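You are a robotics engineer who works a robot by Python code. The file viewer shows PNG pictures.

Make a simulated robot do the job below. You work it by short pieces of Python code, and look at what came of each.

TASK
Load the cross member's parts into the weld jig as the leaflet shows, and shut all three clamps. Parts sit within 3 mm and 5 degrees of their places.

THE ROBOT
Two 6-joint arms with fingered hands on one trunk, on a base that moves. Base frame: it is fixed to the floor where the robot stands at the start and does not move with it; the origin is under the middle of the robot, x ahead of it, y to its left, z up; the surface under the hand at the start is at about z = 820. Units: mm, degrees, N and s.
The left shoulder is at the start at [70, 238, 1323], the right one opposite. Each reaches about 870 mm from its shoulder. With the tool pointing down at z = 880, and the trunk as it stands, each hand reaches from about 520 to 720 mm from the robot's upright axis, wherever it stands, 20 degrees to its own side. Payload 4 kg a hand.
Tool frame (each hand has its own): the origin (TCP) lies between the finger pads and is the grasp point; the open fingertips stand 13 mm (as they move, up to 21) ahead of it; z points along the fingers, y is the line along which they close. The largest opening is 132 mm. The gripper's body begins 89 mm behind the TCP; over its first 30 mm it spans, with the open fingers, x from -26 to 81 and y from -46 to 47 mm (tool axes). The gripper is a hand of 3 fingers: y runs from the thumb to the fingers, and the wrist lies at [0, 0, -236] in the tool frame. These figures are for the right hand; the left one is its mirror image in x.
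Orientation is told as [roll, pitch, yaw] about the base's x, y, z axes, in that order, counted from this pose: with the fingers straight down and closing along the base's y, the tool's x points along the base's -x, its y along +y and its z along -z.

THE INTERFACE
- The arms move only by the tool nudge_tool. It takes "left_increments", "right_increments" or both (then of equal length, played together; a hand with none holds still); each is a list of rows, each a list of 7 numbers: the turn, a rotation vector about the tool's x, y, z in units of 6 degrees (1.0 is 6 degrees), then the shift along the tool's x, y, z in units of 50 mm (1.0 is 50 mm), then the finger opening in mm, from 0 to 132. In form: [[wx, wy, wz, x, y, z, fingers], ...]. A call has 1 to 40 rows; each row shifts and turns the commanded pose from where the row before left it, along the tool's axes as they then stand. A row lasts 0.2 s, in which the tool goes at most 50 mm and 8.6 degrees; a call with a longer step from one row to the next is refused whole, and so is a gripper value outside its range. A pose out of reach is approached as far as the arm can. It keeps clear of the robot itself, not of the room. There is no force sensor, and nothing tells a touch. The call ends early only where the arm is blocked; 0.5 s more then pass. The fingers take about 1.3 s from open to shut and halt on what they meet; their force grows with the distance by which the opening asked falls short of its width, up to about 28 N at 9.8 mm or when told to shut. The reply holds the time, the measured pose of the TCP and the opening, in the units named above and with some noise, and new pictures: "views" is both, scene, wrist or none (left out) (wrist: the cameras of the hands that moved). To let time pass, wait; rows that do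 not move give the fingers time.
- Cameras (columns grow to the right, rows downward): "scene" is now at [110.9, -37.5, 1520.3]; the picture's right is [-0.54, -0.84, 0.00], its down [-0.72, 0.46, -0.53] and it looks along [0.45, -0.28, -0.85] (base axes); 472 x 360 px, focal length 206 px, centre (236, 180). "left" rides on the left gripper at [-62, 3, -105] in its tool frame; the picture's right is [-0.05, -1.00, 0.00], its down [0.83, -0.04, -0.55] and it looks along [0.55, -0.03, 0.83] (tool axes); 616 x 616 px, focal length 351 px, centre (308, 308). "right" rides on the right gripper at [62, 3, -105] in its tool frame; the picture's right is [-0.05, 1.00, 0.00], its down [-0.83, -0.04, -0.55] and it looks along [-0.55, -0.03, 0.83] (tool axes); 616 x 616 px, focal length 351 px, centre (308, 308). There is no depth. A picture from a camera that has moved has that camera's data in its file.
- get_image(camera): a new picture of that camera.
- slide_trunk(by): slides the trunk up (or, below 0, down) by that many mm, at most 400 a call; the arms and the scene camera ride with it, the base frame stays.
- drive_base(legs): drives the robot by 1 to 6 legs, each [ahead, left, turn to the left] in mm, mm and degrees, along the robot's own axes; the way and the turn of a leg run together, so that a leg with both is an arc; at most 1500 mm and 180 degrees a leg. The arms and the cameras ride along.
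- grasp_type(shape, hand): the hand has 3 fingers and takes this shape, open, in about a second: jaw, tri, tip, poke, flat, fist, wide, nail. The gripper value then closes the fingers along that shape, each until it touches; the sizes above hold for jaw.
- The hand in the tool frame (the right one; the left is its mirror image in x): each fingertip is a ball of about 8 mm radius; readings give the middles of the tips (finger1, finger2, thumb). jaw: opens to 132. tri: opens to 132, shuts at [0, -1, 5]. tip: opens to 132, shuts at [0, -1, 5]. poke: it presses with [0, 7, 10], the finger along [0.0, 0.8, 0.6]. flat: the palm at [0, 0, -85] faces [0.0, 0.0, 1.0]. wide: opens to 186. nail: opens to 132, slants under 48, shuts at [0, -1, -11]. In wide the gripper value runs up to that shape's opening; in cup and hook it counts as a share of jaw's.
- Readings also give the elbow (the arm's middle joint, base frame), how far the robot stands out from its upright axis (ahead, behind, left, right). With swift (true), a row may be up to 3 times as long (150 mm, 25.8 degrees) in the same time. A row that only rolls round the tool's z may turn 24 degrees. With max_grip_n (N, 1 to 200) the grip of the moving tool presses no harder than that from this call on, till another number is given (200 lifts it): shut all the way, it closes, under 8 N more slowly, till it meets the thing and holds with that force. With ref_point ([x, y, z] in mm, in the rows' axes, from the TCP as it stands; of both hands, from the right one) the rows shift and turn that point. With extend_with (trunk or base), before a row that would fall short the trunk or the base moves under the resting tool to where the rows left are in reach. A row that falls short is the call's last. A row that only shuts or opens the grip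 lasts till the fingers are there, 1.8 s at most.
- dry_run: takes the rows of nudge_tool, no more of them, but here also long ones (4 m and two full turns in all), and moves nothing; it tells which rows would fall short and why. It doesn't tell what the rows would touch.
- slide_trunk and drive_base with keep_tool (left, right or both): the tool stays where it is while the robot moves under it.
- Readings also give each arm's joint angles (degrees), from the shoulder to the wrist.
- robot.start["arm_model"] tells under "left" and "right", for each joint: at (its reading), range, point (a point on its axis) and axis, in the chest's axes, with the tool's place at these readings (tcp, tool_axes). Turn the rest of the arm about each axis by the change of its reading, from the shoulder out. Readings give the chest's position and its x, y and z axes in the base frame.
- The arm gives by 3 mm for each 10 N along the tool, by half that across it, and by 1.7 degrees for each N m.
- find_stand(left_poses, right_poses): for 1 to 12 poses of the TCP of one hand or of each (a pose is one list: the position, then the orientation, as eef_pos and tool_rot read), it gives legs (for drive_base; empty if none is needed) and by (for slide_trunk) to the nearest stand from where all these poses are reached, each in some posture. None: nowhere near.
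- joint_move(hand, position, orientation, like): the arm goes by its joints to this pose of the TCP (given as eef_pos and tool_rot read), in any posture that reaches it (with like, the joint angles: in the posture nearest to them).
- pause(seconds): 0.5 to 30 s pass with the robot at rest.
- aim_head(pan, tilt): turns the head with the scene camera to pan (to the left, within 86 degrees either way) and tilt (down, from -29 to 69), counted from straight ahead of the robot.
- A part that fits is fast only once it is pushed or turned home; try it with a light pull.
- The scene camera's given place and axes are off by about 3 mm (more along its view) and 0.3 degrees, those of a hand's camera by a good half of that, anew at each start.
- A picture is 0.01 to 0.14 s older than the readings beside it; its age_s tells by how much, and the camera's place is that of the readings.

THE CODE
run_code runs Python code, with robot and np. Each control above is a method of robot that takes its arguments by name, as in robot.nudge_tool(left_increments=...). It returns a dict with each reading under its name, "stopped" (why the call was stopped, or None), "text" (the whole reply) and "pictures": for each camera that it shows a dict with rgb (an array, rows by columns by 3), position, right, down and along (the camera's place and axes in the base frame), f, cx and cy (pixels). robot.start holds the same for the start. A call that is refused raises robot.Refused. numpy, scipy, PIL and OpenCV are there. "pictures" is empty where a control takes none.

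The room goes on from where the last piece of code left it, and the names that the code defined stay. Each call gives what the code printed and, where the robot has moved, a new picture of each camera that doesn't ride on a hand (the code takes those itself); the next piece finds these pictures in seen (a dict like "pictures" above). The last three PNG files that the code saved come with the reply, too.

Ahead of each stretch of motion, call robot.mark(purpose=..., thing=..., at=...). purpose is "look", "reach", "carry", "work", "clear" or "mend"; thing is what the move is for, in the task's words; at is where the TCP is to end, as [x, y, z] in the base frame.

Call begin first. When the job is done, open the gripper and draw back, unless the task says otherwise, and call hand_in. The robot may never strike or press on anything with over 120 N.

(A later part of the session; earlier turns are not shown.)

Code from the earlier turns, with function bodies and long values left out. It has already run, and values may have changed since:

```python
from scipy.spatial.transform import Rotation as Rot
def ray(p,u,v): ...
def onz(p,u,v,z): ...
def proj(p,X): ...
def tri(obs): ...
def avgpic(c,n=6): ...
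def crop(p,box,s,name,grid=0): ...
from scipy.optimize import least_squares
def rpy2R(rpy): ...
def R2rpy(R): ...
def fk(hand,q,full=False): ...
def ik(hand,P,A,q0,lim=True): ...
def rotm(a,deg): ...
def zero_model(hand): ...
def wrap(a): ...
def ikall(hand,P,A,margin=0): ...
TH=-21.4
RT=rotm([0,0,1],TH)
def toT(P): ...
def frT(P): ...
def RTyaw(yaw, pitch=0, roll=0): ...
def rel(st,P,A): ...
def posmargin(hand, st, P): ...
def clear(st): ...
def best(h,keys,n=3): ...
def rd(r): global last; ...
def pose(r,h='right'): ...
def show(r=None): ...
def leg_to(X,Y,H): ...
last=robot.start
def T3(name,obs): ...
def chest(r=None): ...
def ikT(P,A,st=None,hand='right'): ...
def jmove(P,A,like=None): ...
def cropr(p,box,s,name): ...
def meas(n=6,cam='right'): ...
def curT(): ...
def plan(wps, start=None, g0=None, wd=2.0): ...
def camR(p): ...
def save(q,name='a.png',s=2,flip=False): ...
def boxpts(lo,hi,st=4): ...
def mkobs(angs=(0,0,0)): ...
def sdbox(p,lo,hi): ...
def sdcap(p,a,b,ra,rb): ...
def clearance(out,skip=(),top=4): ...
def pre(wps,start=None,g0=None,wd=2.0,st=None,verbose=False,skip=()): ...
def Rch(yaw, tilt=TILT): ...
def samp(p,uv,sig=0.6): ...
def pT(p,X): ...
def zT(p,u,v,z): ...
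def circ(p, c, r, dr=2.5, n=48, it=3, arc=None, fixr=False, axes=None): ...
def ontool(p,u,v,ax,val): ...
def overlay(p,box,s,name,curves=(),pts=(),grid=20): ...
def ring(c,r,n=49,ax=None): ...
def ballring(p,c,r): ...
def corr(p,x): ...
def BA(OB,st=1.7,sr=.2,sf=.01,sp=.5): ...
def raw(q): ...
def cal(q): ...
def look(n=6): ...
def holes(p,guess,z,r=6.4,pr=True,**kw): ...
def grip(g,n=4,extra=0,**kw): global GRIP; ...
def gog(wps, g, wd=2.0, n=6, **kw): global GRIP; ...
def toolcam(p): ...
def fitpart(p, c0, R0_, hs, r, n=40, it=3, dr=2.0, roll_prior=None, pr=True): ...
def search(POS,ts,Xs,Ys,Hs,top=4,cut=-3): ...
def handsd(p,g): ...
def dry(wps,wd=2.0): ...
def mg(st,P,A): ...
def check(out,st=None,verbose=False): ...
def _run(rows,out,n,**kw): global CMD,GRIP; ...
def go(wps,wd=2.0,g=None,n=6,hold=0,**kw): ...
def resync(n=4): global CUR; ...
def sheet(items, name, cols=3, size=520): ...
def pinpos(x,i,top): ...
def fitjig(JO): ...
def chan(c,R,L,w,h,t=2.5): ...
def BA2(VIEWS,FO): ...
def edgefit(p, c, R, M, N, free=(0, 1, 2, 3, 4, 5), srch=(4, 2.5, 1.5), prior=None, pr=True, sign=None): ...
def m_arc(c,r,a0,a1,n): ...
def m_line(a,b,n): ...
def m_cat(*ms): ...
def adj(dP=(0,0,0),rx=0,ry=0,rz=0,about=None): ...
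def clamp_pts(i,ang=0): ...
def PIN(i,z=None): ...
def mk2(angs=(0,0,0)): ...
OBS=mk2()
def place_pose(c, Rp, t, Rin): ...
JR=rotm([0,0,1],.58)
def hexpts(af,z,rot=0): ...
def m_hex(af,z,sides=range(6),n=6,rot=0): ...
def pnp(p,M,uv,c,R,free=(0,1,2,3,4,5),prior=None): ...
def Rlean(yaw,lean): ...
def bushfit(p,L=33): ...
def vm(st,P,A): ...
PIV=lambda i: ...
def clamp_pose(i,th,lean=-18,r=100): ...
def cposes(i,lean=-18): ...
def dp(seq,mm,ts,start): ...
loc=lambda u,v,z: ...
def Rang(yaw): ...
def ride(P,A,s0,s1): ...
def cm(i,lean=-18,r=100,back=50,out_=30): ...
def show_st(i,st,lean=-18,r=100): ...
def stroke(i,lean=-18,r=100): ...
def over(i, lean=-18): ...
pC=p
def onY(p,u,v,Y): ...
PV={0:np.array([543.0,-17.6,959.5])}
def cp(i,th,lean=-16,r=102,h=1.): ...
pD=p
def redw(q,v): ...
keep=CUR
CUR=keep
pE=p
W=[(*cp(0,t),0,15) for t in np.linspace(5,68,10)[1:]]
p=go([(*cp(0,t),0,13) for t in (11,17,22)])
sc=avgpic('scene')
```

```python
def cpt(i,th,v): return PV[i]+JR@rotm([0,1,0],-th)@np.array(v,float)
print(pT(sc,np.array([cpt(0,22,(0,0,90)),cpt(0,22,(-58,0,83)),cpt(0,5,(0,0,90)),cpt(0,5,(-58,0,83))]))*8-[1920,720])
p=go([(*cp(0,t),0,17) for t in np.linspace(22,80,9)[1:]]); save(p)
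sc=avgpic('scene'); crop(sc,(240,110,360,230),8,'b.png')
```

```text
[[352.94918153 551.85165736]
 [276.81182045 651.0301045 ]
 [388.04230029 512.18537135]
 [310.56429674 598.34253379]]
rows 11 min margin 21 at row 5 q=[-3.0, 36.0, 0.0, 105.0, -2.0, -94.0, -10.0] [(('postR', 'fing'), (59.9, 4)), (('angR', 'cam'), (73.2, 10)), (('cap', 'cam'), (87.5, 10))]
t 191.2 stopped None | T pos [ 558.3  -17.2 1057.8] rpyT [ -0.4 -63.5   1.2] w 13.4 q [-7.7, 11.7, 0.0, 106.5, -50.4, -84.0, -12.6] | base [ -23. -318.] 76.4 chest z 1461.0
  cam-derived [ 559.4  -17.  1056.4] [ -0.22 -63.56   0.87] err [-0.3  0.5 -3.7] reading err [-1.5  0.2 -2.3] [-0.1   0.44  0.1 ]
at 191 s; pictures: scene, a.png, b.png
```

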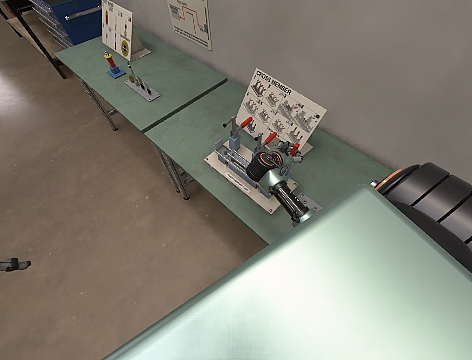

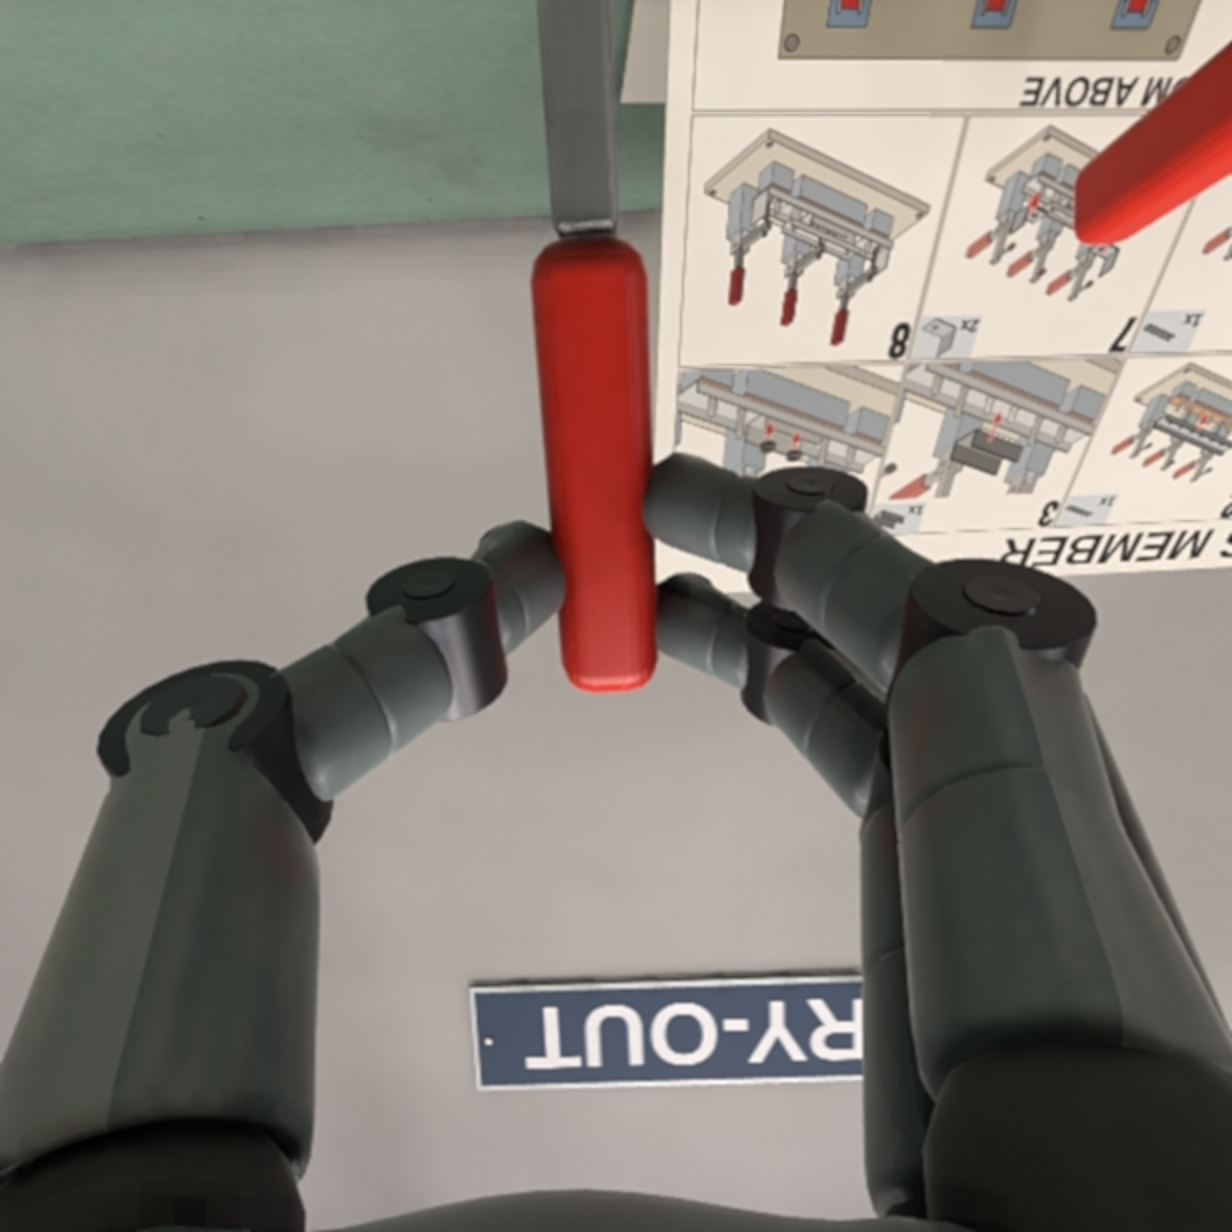

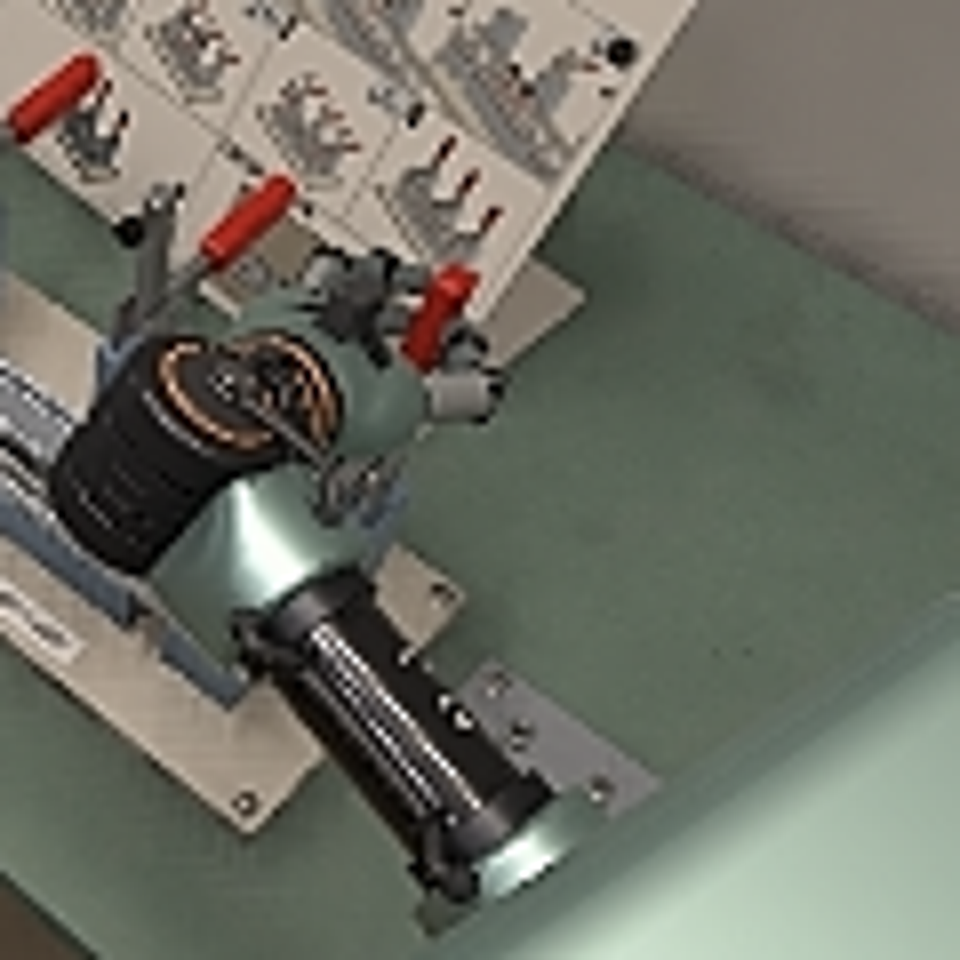

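```python
def swing(i,dth,n=4,v=8):
    P,A=CUR; ax=JR@[0,1,0]; W=[]
    for t in np.linspace(0,dth,n+1)[1:]:
        D=rotm(ax,-t); W.append((PV[i]+D@(P-PV[i]),D@A,0,v))
    return W
def hand_state(q):
    im=q['rgb'].astype(float); m=(im[...,0]-im[...,1]*1.6>20)[:,270:330]; r=np.where(m.sum(1)>12)[0]; r=r[(r>60)&(r<420)]
    return int(r.min()),int(r.max()),redw(q,160),redw(q,325)
print(hand_state(pE),hand_state(p)); pF=p
p=go(swing(0,11,v=8)); save(p); print(hand_state(p))
```

```text
(120, 346, (np.int64(266), np.int64(322)), (np.int64(281), np.int64(327))) (121, 345, (np.int64(268), np.int64(324)), (np.int64(281), np.int64(328)))
rows 6 min margin 24 at row 5 q=[-9.0, 4.0, 0.0, 101.0, -70.0, -77.0, -6.0] [(('angR', 'cam'), (50.6, 5)), (('postR', 'fing'), (62.3, 0)), (('cap', 'cam'), (67.0, 5))]
t 192.7 stopped None | T pos [ 535.7  -16.4 1058.5] rpyT [ -1.2 -74.7   2. ] w 13.5 q [-9.2, 3.3, 0.0, 101.1, -70.6, -77.2, -5.6] | base [ -23. -318.] 76.4 chest z 1462.3
  cam-derived [ 537.9  -18.  1059.2] [ -1.12 -74.75   1.91] err [-2.  -0.8  0.9] reading err [-4.2  0.9  0.2] [-0.12 -0.23  0.1 ]
(121, 345, (np.int64(268), np.int64(324)), (np.int64(281), np.int64(328)))
at 193 s; pictures: scene, a.png
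```

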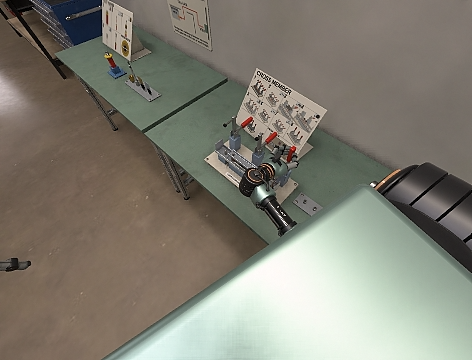

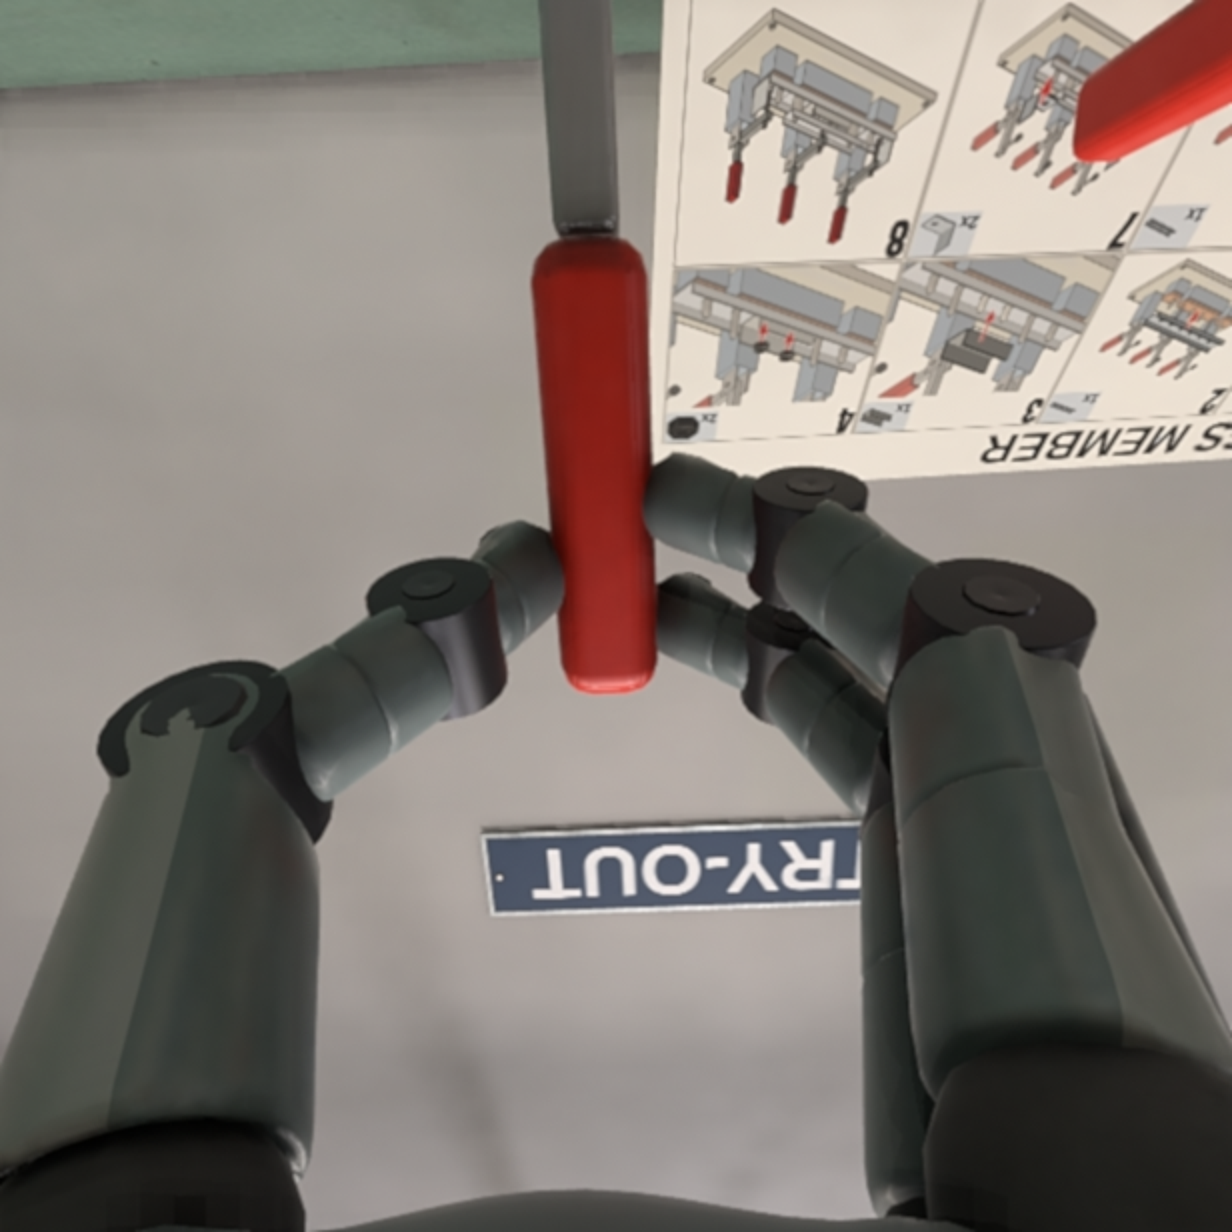

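```python
pG=p
def edges(q,vs=(10,60,105)):
    o=[]
    for v in vs:
        row=q['rgb'][v-4:v+5].astype(float).mean((0,2)); g=np.abs(np.diff(row)); 
        e=[]
        for a,b in ((255,290),(295,318)):
            j=a+g[a:b].argmax(); w=g[j-2:j+3]; e.append(round(float((w*np.arange(j-2,j+3)).sum()/w.sum())+1,2))
        o.append((e[0],round(e[1]-e[0],2)))
    return o
def ends(q):
    im=q['rgb'].astype(float); m=im[...,0]-im[...,1]; o=[]
    for (v0,v1,u0,u1) in ((108,135,288,302),(335,358,298,312)):
        g=np.abs(np.diff(m[v0:v1,u0:u1].mean(1)))**2; o.append(round(float((g*np.arange(len(g))).sum()/g.sum())+v0+1,2))
    return o
print(edges(pF),ends(pF)); print(edges(pG),ends(pG))
p=go(swing(0,3,n=2,v=4)); save(p); print(edges(p),ends(p)); pH=p
```

```text
[(269.02, 46.93), (272.3, 33.87), (275.62, 30.61)] [126.53, 345.87]
[(270.03, 35.68), (273.1, 34.67), (276.15, 33.54)] [123.26, 347.08]
rows 4 min margin 21 at row 3 q=[-9.0, 2.0, 0.0, 99.0, -75.0, -76.0, -3.0] [(('angR', 'cam'), (45.5, 3)), (('cap', 'cam'), (62.7, 3)), (('postR', 'fing'), (63.7, 3))]
t 193.7 stopped None | T pos [ 533.5  -16.5 1058.4] rpyT [ -1.4 -77.6   2. ] w 13.5 q [-9.1, 2.0, 0.0, 99.0, -75.3, -76.4, -3.1] | base [ -22. -318.] 76.4 chest z 1462.6
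  cam-derived [ 535.5  -16.  1058.8] [ -1.39 -77.64   1.97] err [3.9 1.2 0.4] reading err [1.9 0.8 0. ] [ 0.02  0.08 -0.21]
[(268.87, 36.44), (272.3, 35.46), (275.63, 33.72)] [122.74, 346.1]
at 194 s; pictures: scene, a.png
```

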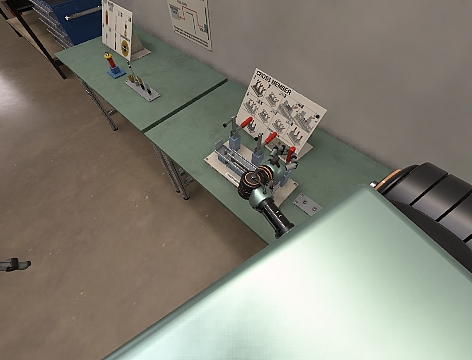

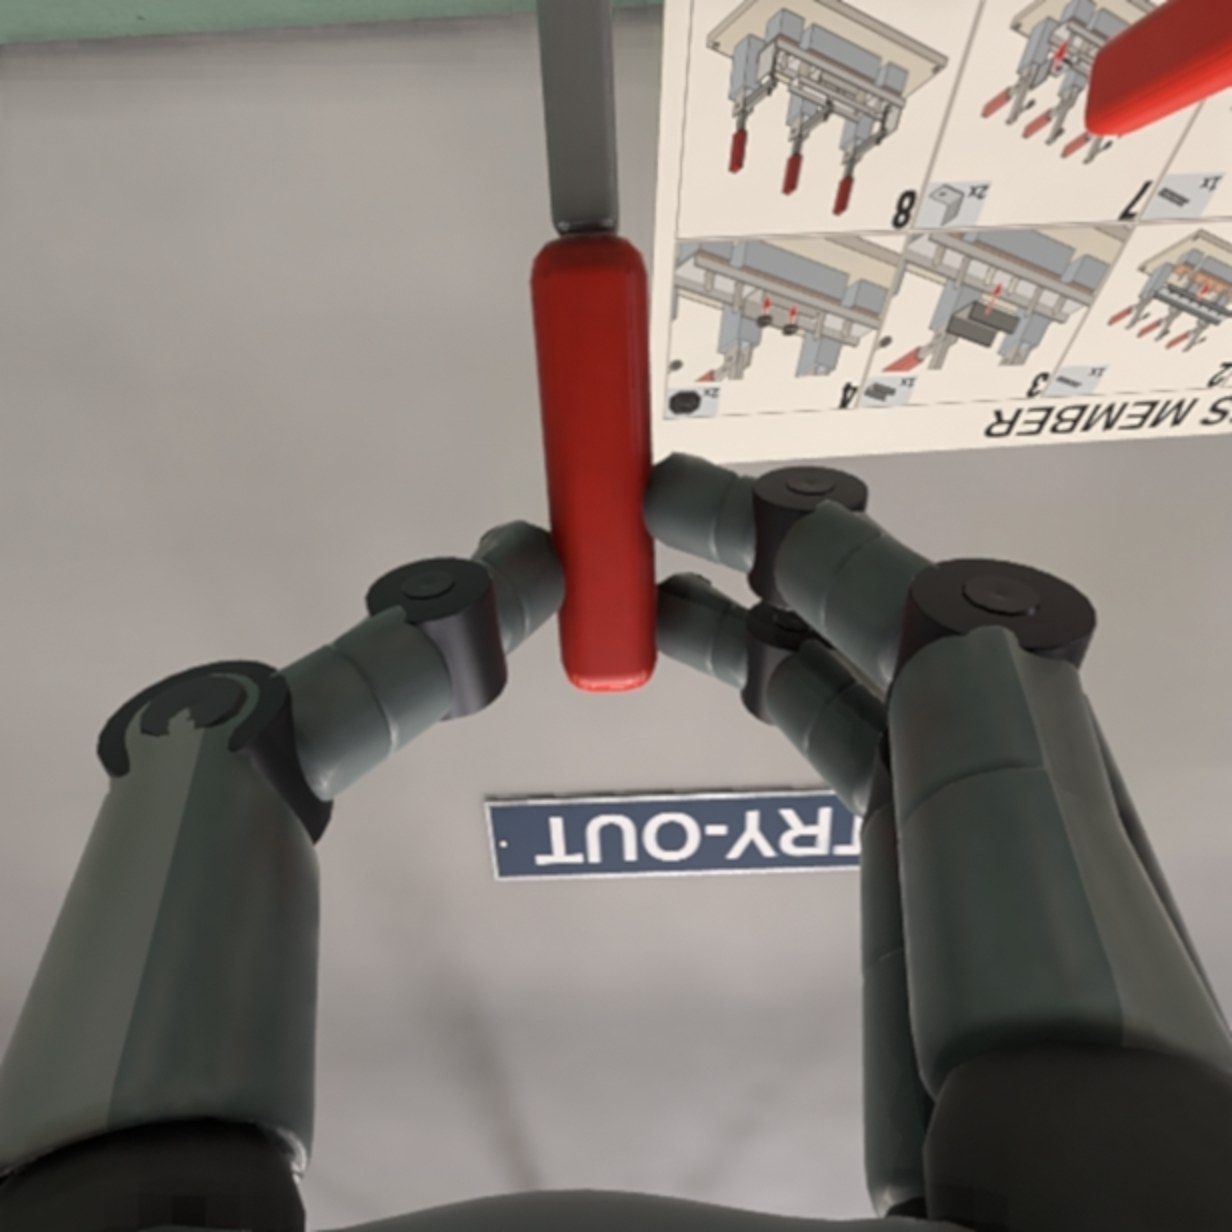

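```python
crop(pD,(560,255,616,335),12,'a.png',grid=10)
crop(pF,(345,55,475,180),8,'b.png')
print(edges(pE))
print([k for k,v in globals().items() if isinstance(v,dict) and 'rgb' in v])
```

```text
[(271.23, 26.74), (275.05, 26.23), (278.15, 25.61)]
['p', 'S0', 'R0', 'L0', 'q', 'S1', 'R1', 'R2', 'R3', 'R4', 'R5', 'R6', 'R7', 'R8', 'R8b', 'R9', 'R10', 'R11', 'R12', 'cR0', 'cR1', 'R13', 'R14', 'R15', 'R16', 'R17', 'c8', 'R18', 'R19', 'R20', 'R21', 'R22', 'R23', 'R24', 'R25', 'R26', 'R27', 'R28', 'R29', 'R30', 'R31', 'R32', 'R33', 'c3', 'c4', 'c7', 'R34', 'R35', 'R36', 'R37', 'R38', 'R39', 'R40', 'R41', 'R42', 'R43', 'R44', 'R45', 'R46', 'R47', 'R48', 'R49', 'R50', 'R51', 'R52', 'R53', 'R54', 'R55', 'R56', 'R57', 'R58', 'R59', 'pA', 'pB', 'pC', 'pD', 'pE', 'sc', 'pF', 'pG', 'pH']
at 194 s; pictures: a.png, b.png
```

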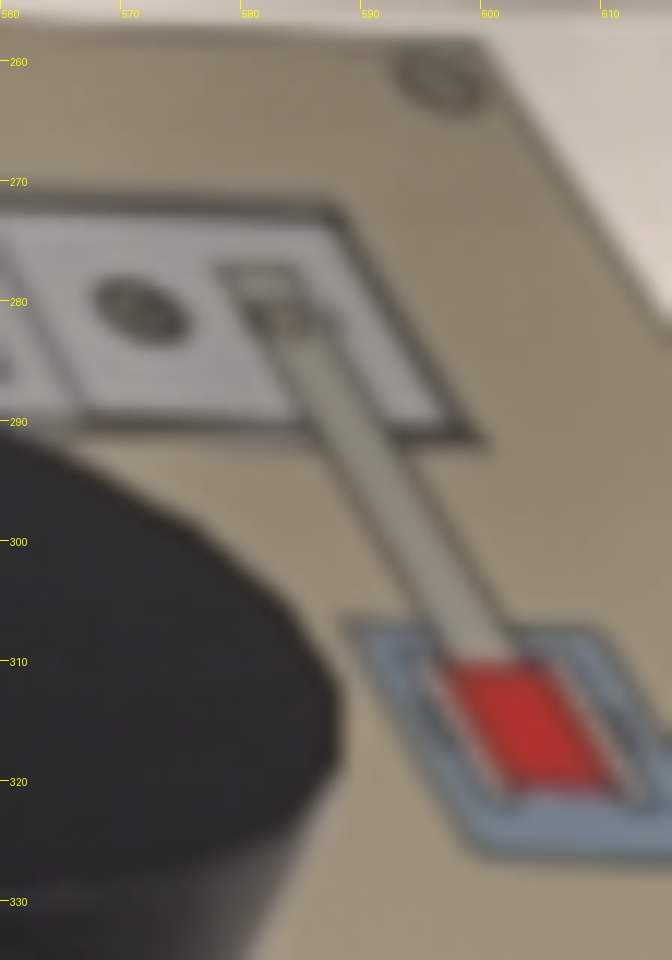

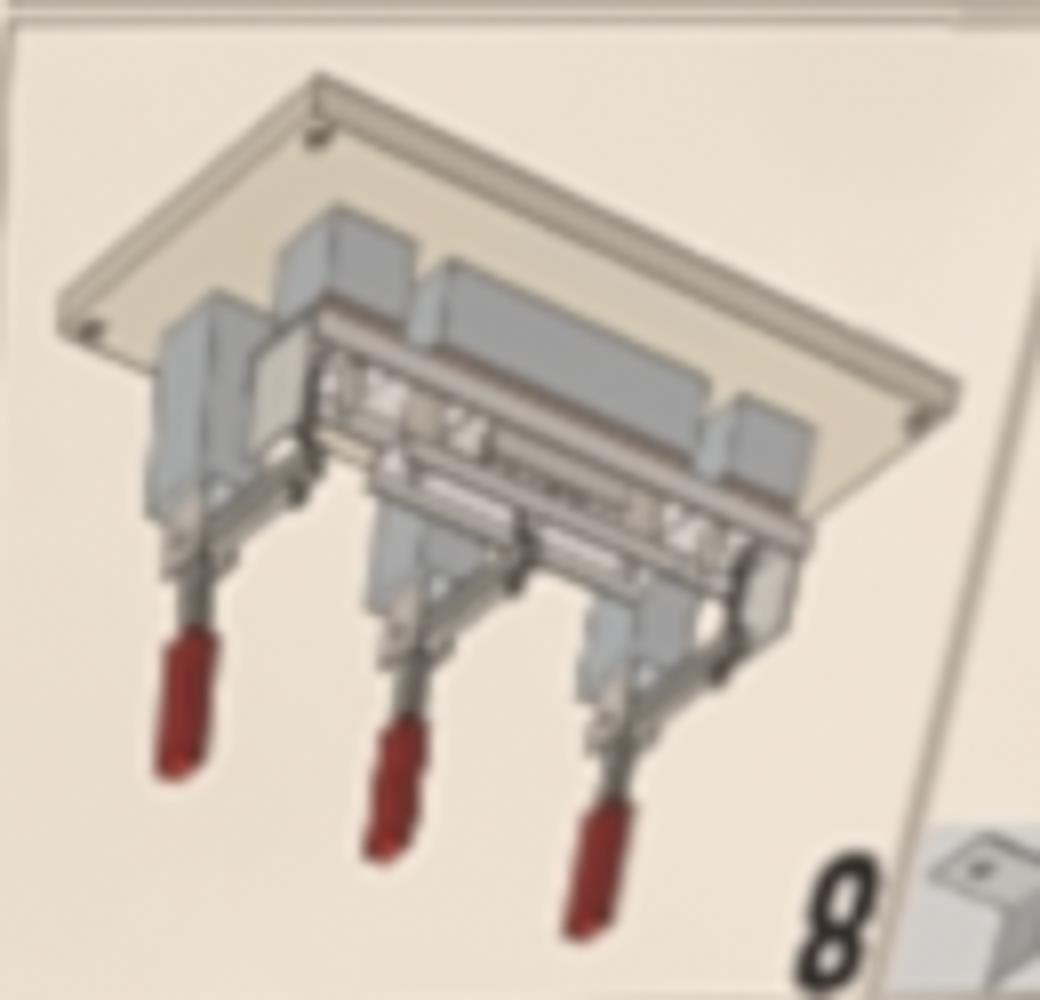

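```python
robot.mark(purpose='clear',thing='right clamp handle',at=frT([500,-17,1095]).tolist())
keep=CUR; p=_run([[0,0,0,0,0,0,36]],None,4); CUR=(p['P']*.5+curT()[0]*.5,keep[1]); pI=p; print(edges(p),ends(p),p['P']); save(p)
def setclamp(i,ang):
    y=PV[i][1]; ext=[63,31,63][i]
    mv=np.vstack([boxpts((-8,-5,0),(8,5,94)),boxpts((-ext,-8,77),(-ext+12,8,93)),boxpts((-ext,-4,81),(18,4,89)),boxpts((0,-4,-8),(53,4,8)),boxpts((53,-8.5,-12),(126,8.5,12))])
    OBS['clamp'+'RML'[i]]=PV[i]+mv@(JR@rotm([0,1,0],-ang)).T
setclamp(0,90); setclamp(1,5); setclamp(2,5)
P0,A0=CUR
W1=[(P0-A0[:,2]*26,None,40,16),((497,-17,1095),RTyaw(.6,-68),44,22)]
out=pre(W1,verbose=True)
def arc(i):
    Pg,Ag=cp(i,5); y=PV[i][1]
    return [((570,y+4,1100),RTyaw(.6,-44),46,34),((632,y+1,1068),RTyaw(.6,-14),46,34),(Pg-Ag[:,2]*42,Ag,46,26)]
s0=[-22.5,-318,76.4,140]
for s2 in ([-50,-135,76.4,140],[-45,-150,76.4,140],[-40,-165,76.4,140],[-50,-150,76.4,140]):
    stt=ride(*out[-1][:2],s0,s2); print(s2,stt[0].round()); o=pre(arc(1),start=stt,g0=44,st=s2)
    print(check([(*cp(1,t),0) for t in (5,20,35,50,65,80,93)]+[(P0-A0[:,2]*26+[0,150,0],A0,0),(np.array([497,133,1095.]),RTyaw(.6,-68),0)],s2)[0])
```

```text
t 195.8 stopped None | T pos [ 536.   -17.2 1060. ] rpyT [ -1.1 -78.    1.6] w 36.0 q [-8.9, 2.4, 0.0, 98.7, -75.4, -76.5, -2.8] | base [ -23. -318.] 76.4 chest z 1462.3
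[(271.85, 37.1), (275.18, 36.09), (279.25, 32.84)] [119.23, 344.18] [ 536.53336692  -18.11489976 1059.41048103]
[ 533.  -18. 1060.] [ -1. -78.   2.] [ -9.   2.   0.  99. -75. -76.  -3.] 21
[ 525.  -18. 1062.] [ -1. -78.   2.] [ -9.   1.   0.  99. -76. -76.  -4.] 19
[ 513.  -18. 1069.] [ -1. -76.   2.] [-10.  -1.   0. 102. -76. -77.  -6.] 16
[ 504.  -17. 1081.] [ -0. -73.   1.] [-10.  -3.   0. 107. -73. -78. -12.] 14
[ 499.  -17. 1091.] [ -0. -69.   1.] [ -9.  -3.   0. 111. -69. -80. -16.] 13
[ 497.  -17. 1095.] [  0. -68.   1.] [ -9.  -3.   0. 112. -68. -81. -18.] 13
rows 6 min margin 13 at row 5 q=[-9.0, -3.0, 0.0, 112.0, -68.0, -81.0, -18.0] [(('clampR', 'fing'), (9.8, 0)), (('clampR', 'cam'), (33.0, 0)), (('angR', 'cam'), (47.3, 0)), (('cap', 'cam'), (64.3, 0))]
[-50, -135, 76.4, 140] [ 470.  166. 1095.]
rows 12 min margin 14 at row 3 q=[-7.0, 40.0, 0.0, 117.0, -4.0, -101.0, -7.0] [(('clampM', 'fing'), (23.0, 11)), (('clampM', 'cam'), (73.2, 10)), (('clampL', 'fing'), (74.2, 0)), (('postM', 'fing'), (81.2, 11))]
rows 9 min margin 24 at row 4 q=[-10.0, 36.0, 0.0, 109.0, -14.0, -91.0, -6.0]
[-45, -150, 76.4, 140] [ 474.  151. 1095.]
rows 12 min margin 13 at row 3 q=[-4.0, 37.0, 0.0, 115.0, -7.0, -102.0, -10.0] [(('clampM', 'fing'), (23.0, 11)), (('clampM', 'cam'), (73.2, 10)), (('postM', 'fing'), (81.2, 11)), (('clampL', 'fing'), (85.4, 0))]
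rows 9 min margin 22 at row 7 q=[-12.0, 3.0, 0.0, 102.0, -75.0, -77.0, -4.0]
[-40, -165, 76.4, 140] [ 480.  136. 1095.]
rows 12 min margin 13 at row 3 q=[-1.0, 33.0, 0.0, 113.0, -11.0, -102.0, -14.0] [(('clampM', 'fing'), (23.0, 11)), (('clampM', 'cam'), (73.2, 10)), (('postM', 'fing'), (81.2, 11)), (('clampM', 'palm'), (90.8, 3))]
rows 9 min margin 19 at row 8 q=[-9.0, 1.0, 0.0, 112.0, -65.0, -82.0, -17.0]
[-50, -150, 76.4, 140] [ 470.  151. 1095.]
rows 12 min margin 14 at row 3 q=[-4.0, 38.0, 0.0, 114.0, -6.0, -101.0, -10.0] [(('clampM', 'fing'), (23.0, 11)), (('clampM', 'cam'), (73.2, 10)), (('postM', 'fing'), (81.2, 11)), (('clampL', 'fing'), (85.9, 0))]
rows 9 min margin 23 at row 7 q=[-11.0, 4.0, 0.0, 102.0, -74.0, -77.0, -4.0]
at 196 s; pictures: scene, a.png
```

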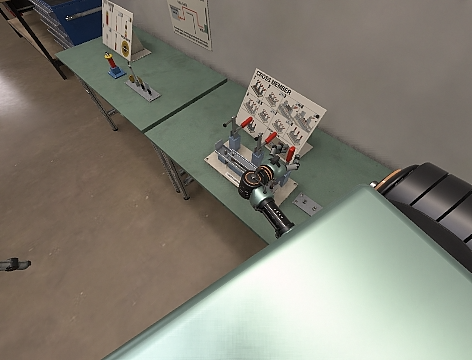

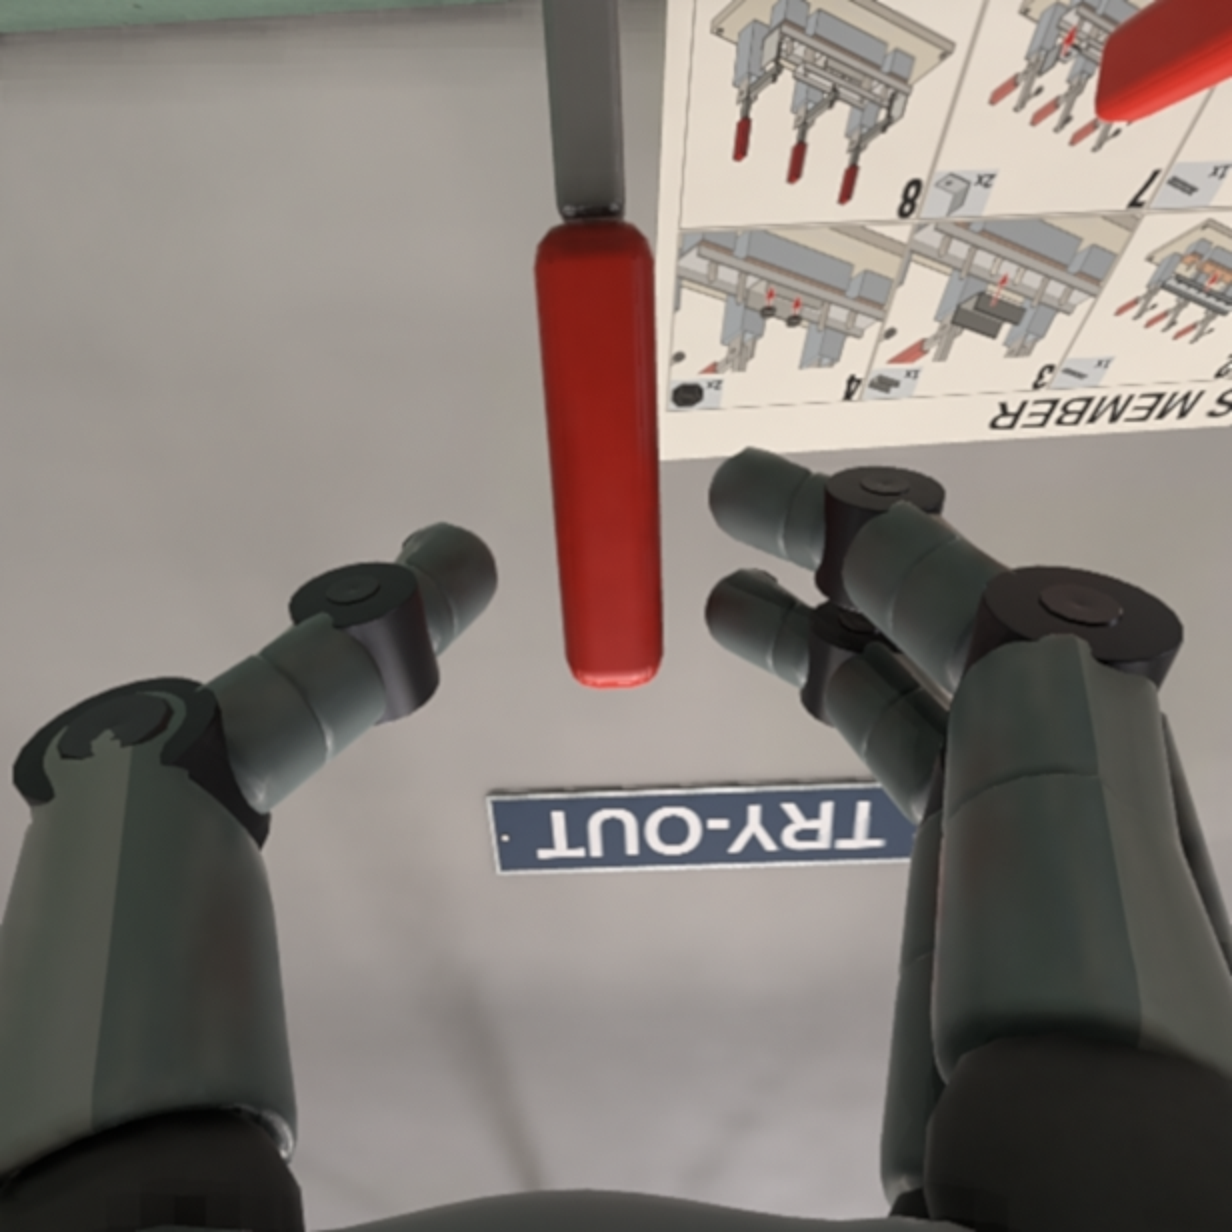

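```python
import cv2
def gray(q): return cv2.cvtColor(np.clip(q['rgb'],0,255).astype(np.uint8),cv2.COLOR_RGB2GRAY)
def camT(q): return toT(q['position']), RT.T@camR(q)
o,Rc=camT(pH); print(o,Rc.round(2), pH['f'],pH['cx'],pH['cy'])
def proj(o,Rc,X,q=pH): d=(X-o)@Rc; return np.c_[q['cx']+q['f']*d[:,0]/d[:,2],q['cy']+q['f']*d[:,1]/d[:,2]]
print(proj(o,Rc,np.array([[700,50,950.]])),pT(pH,np.array([[700,50,950.]])))
def rays(o,Rc,uv,q=pH): return np.c_[(uv[:,0]-q['cx'])/q['f'],(uv[:,1]-q['cy'])/q['f'],np.ones(len(uv))]@Rc.T
nL=np.array([268,0,-148.]); nL/=np.linalg.norm(nL); dL=nL@[660,0,820]
def relpose(q0,q1,o0,R0):
    g0,g1=gray(q0),gray(q1); m=np.zeros_like(g0); m[8:215,340:535]=255; m[100:215,535:608]=255
    a=cv2.goodFeaturesToTrack(g0,200,.02,5,mask=m)[:,0]; d=rays(o0,R0,a+.5); X=o0+d*((dL-o0@nL)/(d@nL))[:,None]
    m=np.zeros_like(g0); m[392:445,238:420]=255
    b=cv2.goodFeaturesToTrack(g0,50,.05,5,mask=m)[:,0]; d=rays(o0,R0,b+.5); Xb=o0+d*((WX-o0[0])/d[:,0])[:,None]
    o1,R1_=camT(q1); res=[]
    XX=[];UU=[]
    for uv,XS in ((a,X),(b,Xb)):
        H,_=cv2.findHomography(uv,(proj(o1,R1_,XS)-.5).astype(np.float32)); w=cv2.warpPerspective(g1,H,(616,616),flags=cv2.INTER_CUBIC|cv2.WARP_INVERSE_MAP)
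        n,st,er=cv2.calcOpticalFlowPyrLK(g0,w,uv[:,None],None,winSize=(15,15),maxLevel=1); u=cv2.perspectiveTransform(n,H)[:,0]+.5
        k=(st[:,0]>0)&(u>8).all(1)&(u<608).all(1); XX.append(XS[k]);UU.append(u[k])
    XX=np.vstack(XX);UU=np.vstack(UU)
    f=lambda x:(proj(o1+x[:3],Rot.from_rotvec(np.radians(x[3:])).as_matrix()@R1_,XX)-UU).ravel()/.2
    s=least_squares(f,np.zeros(6),loss='cauchy'); return o1+s.x[:3],Rot.from_rotvec(np.radians(s.x[3:])).as_matrix()@R1_,np.median(abs(s.fun))*.2
WX=T3('sign',[(pF,488/2,1041/2),(pH,503/2,843/2)])[0]; WX=960
CP={}
for nm,q in (('F',pF),('G',pG),('H',pH),('I',pI)):
    o1,R1_,e=relpose(pH,q,o,Rc); CP[nm]=(o1,R1_)
    tcp=o1+R1_@Rc.T@(pH['P']-o); print(nm,tcp.round(2),np.degrees(Rot.from_matrix(R1_@Rc.T).as_rotvec()).round(2),round(e,2),q['P'].round(1))
```

```text
[ 420.49088632  -13.05244413 1022.09260151] [[-0.   -0.36  0.93]
 [ 1.   -0.04 -0.01]
 [ 0.04  0.93  0.36]] 351.3 308.0 308.0
Traceback (most recent call last):
  File "code137", line 6, in <module>
    print(proj(o,Rc,np.array([[700,50,950.]])),pT(pH,np.array([[700,50,950.]])))
                                               ~~^^^^^^^^^^^^^^^^^^^^^^^^^^^^^^
  File "code19", line 7, in pT
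    def pT(p,X): return proj(p,frT(X))
                        ~~~~^^^^^^^^^^
TypeError: proj() missing 1 required positional argument: 'X'
at 196 s; pictures: none, as the robot has not moved
```

```python
import linecache
L=linecache.cache['code2'][2]; i=[k for k,l in enumerate(L) if l.startswith('def proj(')][0]; j=i+1
while L[j].startswith(' '): j+=1
src=''.join(L[i:j]); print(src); exec(src,globals())
def prj(o,Rc,X,q=pH): d=(X-o)@Rc; return np.c_[q['cx']+q['f']*d[:,0]/d[:,2],q['cy']+q['f']*d[:,1]/d[:,2]]
def rays_(o,Rc,uv,q=pH): return np.c_[(uv[:,0]-q['cx'])/q['f'],(uv[:,1]-q['cy'])/q['f'],np.ones(len(uv))]@Rc.T
oH,RH=camT(pH)
print(prj(oH,RH,np.array([[700,50,950.]])),pT(pH,np.array([[700,50,950.]])))
nL_=np.array([268,0,-148.]); nL_/=np.linalg.norm(nL_); dL_=nL_@[660,0,820]
def relpose(q0,q1,o0,R0):
    g0,g1=gray(q0),gray(q1); m=np.zeros_like(g0); m[8:215,340:535]=255; m[100:215,535:608]=255
    a=cv2.goodFeaturesToTrack(g0,200,.02,5,mask=m)[:,0]; d=rays_(o0,R0,a+.5); X=o0+d*((dL_-o0@nL_)/(d@nL_))[:,None]
    m=np.zeros_like(g0); m[392:445,238:415]=255
    b=cv2.goodFeaturesToTrack(g0,50,.05,5,mask=m)[:,0]; d=rays_(o0,R0,b+.5); Xb=o0+d*((WX_-o0[0])/d[:,0])[:,None]
    o1,R1_=camT(q1); XX=[];UU=[]
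    for uv,XS in ((a,X),(b,Xb)):
        H,_=cv2.findHomography(uv,(prj(o1,R1_,XS)-.5).astype(np.float32)); w=cv2.warpPerspective(g1,H,(616,616),flags=cv2.INTER_CUBIC|cv2.WARP_INVERSE_MAP)
        n,st,er=cv2.calcOpticalFlowPyrLK(g0,w,uv[:,None].copy(),None,winSize=(15,15),maxLevel=1); u=cv2.perspectiveTransform(n,H)[:,0]+.5
        k=(st[:,0]>0)&(u>8).all(1)&(u<608).all(1); XX.append(XS[k]);UU.append(u[k])
    XX=np.vstack(XX);UU=np.vstack(UU)
    f=lambda x:(prj(o1+x[:3],Rot.from_rotvec(np.radians(x[3:])).as_matrix()@R1_,XX)-UU).ravel()/.2
    s=least_squares(f,np.zeros(6),loss='cauchy'); return o1+s.x[:3],Rot.from_rotvec(np.radians(s.x[3:])).as_matrix()@R1_,np.median(abs(s.fun))*.2
WX_=T3('sign',[(pF,488/2,1041/2),(pH,503/2,843/2)])[0]; WX_=float(np.clip(WX_,900,1050))
CPs={}
for nm,q in (('F',pF),('G',pG),('H',pH),('I',pI)):
    o1,R1_,e=relpose(pH,q,oH,RH); CPs[nm]=(o1,R1_)
    tcp=o1+R1_@RH.T@(pH['P']-oH); print(nm,tcp.round(2),np.degrees(Rot.from_matrix(R1_@RH.T).as_rotvec()).round(2),round(e,2),q['P'].round(1))
```

```text
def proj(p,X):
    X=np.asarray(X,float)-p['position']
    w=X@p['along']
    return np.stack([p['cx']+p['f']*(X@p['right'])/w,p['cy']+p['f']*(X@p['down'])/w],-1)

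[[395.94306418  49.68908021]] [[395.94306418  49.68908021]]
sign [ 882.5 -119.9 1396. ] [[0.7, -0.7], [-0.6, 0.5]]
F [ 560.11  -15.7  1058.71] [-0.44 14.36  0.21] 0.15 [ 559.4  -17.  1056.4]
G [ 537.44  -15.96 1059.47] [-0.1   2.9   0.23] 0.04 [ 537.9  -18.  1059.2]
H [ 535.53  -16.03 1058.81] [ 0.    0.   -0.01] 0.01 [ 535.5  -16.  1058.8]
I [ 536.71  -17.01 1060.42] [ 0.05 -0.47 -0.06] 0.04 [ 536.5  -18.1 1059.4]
at 196 s; pictures: none, as the robot has not moved
```

```python
p=go(W1); pJ=p
s2=[-46,-152,76.4,140]
robot.mark(purpose='reach',thing='middle clamp handle',at=frT(cp(1,5)[0]).tolist())
b=last['robot x, y, heading']; s0=[*toT([b[0],b[1],0])[:2],b[2]-TH,140]; print(s0)
path=[(*ride(*CUR,s0,[s0[k]+(s2[k]-s0[k])*t for k in range(4)]),44) for t in np.linspace(0,1,12)]
cl=clearance(path); print(cl); assert cl[0][1][0]>12
l=leg_to(*s2[:3]); print(l)
r=rd(robot.drive_base(legs=[l])); show(); p=resync(6); pK=p; print(CUR[0],R2rpy(CUR[1])); save(p)
sc=avgpic('scene'); uv=pT(sc,PIN(0)).astype(int); crop(sc,(uv[0]-60,uv[1]-70,uv[0]+60,uv[1]+50),8,'b.png')
```

```text
rows 6 min margin 13 at row 5 q=[-9.0, -3.0, 0.0, 112.0, -68.0, -81.0, -18.0] [(('clampR', 'fing'), (9.8, 0)), (('clampR', 'cam'), (33.0, 0)), (('angR', 'cam'), (47.3, 0))]
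t 197.5 stopped None | T pos [ 495.5  -16.8 1095.3] rpyT [  0.6 -68.4   0.3] w 42.6 q [-10.1, -3.8, 0.0, 112.9, -68.9, -80.3, -17.7] | base [ -23. -318.] 76.4 chest z 1462.3
  cam-derived [ 496.3  -16.2 1094.7] [  0.65 -68.45   0.11] err [-0.7  0.8 -0.3] reading err [-1.5  0.2  0.3] [ 0.24 -0.45  0.11]
[np.float64(-22.559465694514486), np.float64(-317.63017883629703), 76.4, 140]
[(('clampR', 'fing'), (25.0, 1)), (('clampM', 'fing'), (31.3, 7)), (('clampL', 'fing'), (87.0, 11)), (('clampR', 'cam'), (102.1, 0))]
[155.4742175788852, 61.729915422782234, 7.105427357601002e-15]
t 199.6 stopped None | T pos [ 472.2  150.7 1096.3] rpyT [  0.5 -68.5   0.4] w 42.7 q [-10.1, -3.8, 0.0, 113.0, -69.0, -80.3, -17.6] | base [ -46. -151.] 76.4 chest z 1461.7
[ 472.14128601  150.32618712 1095.89390273] [  0.51901003 -68.49529998   0.36815324]
at 200 s; pictures: scene, a.png, b.png
```

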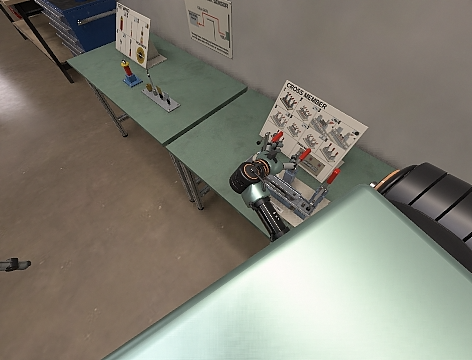

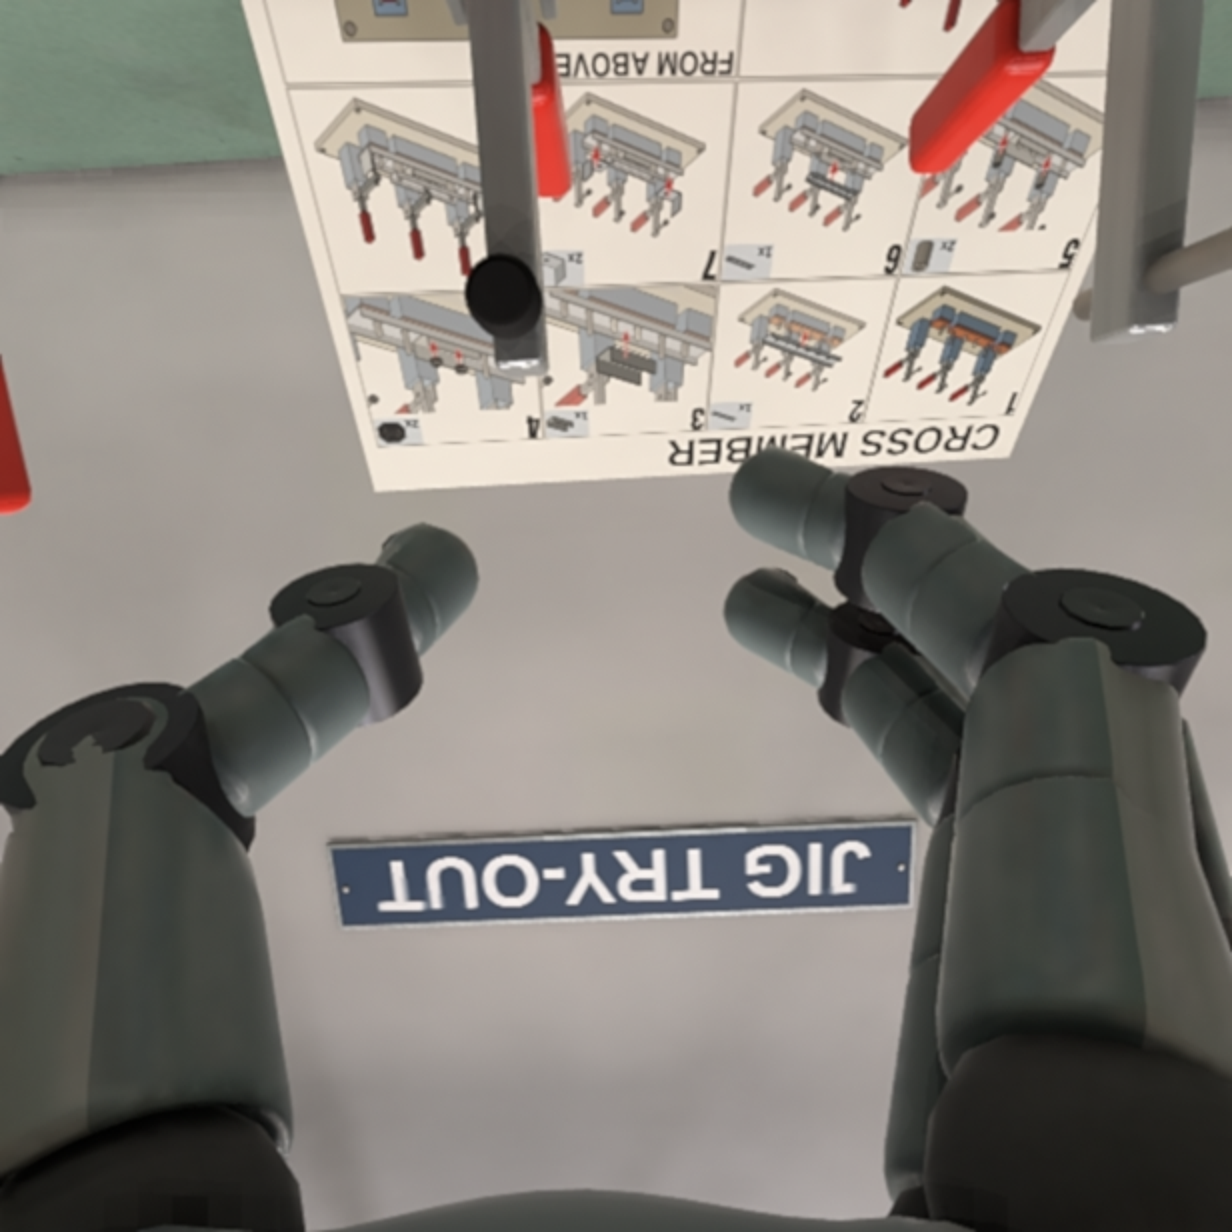

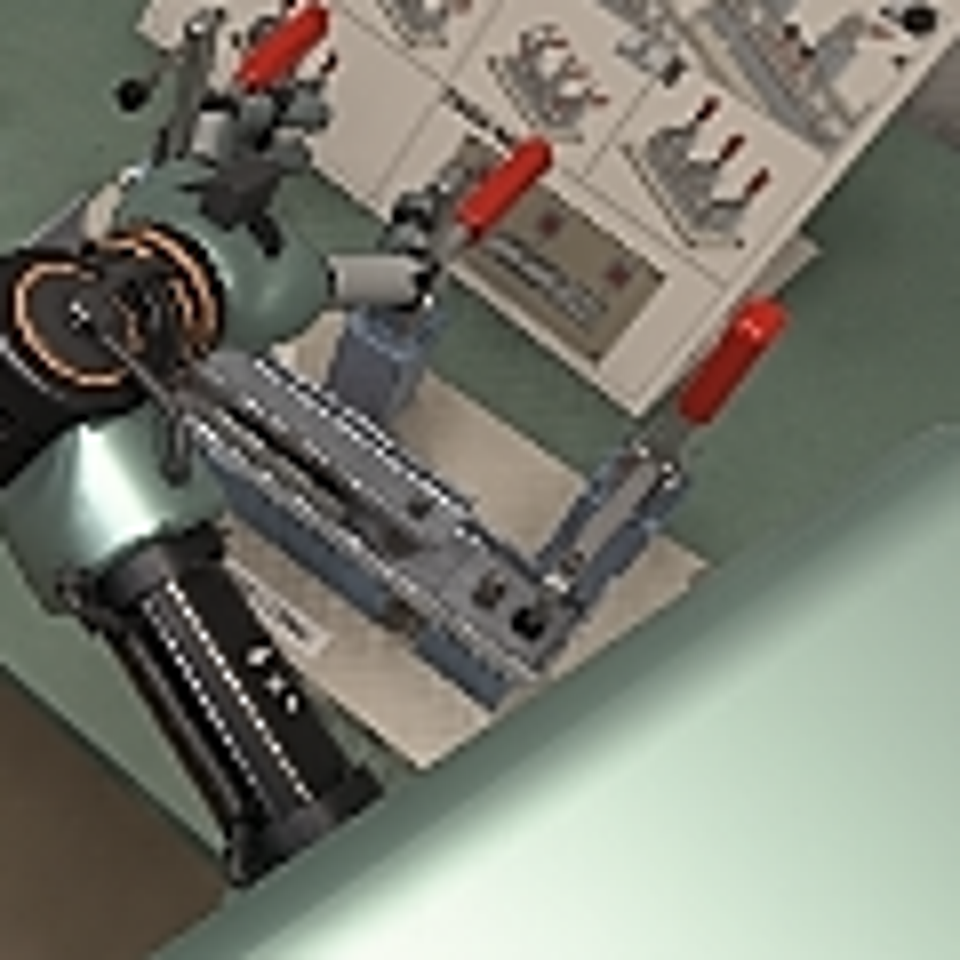

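```python
print(pT(p,np.array([cpt(1,5,(-8,0,94)),cpt(1,5,(-31,0,85)),cpt(1,5,(126,0,12)),cpt(2,5,(-8,0,94)),cpt(2,5,(126,0,12)),cpt(0,90,(126,0,12))]))*2)
print(pT(sc,np.array([cpt(0,90,(-60,0,85)),cpt(0,90,(126,0,0)),PIN(0)]))*8-8*np.array([uv[0]-60,uv[1]-70]))
p=go(arc(1)); pC1=p; save(p)
```

```text
[[ 521.97162514  358.50252187]
 [ 501.95767911  284.07105633]
 [ 556.58165678  228.03420682]
 [1175.57756116  321.73491399]
 [ 927.50447144  205.80132774]
 [ -56.06989909  531.85238535]]
[[517.59130651 616.09602307]
 [756.31927765 301.78388694]
 [487.93381334 565.48145732]]
rows 12 min margin 13 at row 3 q=[-5.0, 37.0, 0.0, 115.0, -7.0, -102.0, -10.0] [(('clampM', 'fing'), (23.0, 11)), (('clampM', 'cam'), (73.2, 10)), (('postM', 'fing'), (81.2, 11))]
t 202.4 stopped None | T pos [ 652.8  133.2 1009.6] rpyT [ 0.2 11.   0.3] w 44.0 q [25.8, 49.2, 0.0, 48.0, 51.2, -93.4, -44.5] | base [ -46. -151.] 76.4 chest z 1462.0
  cam-derived [ 652.   133.9 1010.2] [ 0.21 11.    0.32] err [ 0.9  0.4 -0.4] reading err [ 1.8 -0.3 -1. ] [ 0.21  0.   -0.3 ]
at 202 s; pictures: scene, a.png
```

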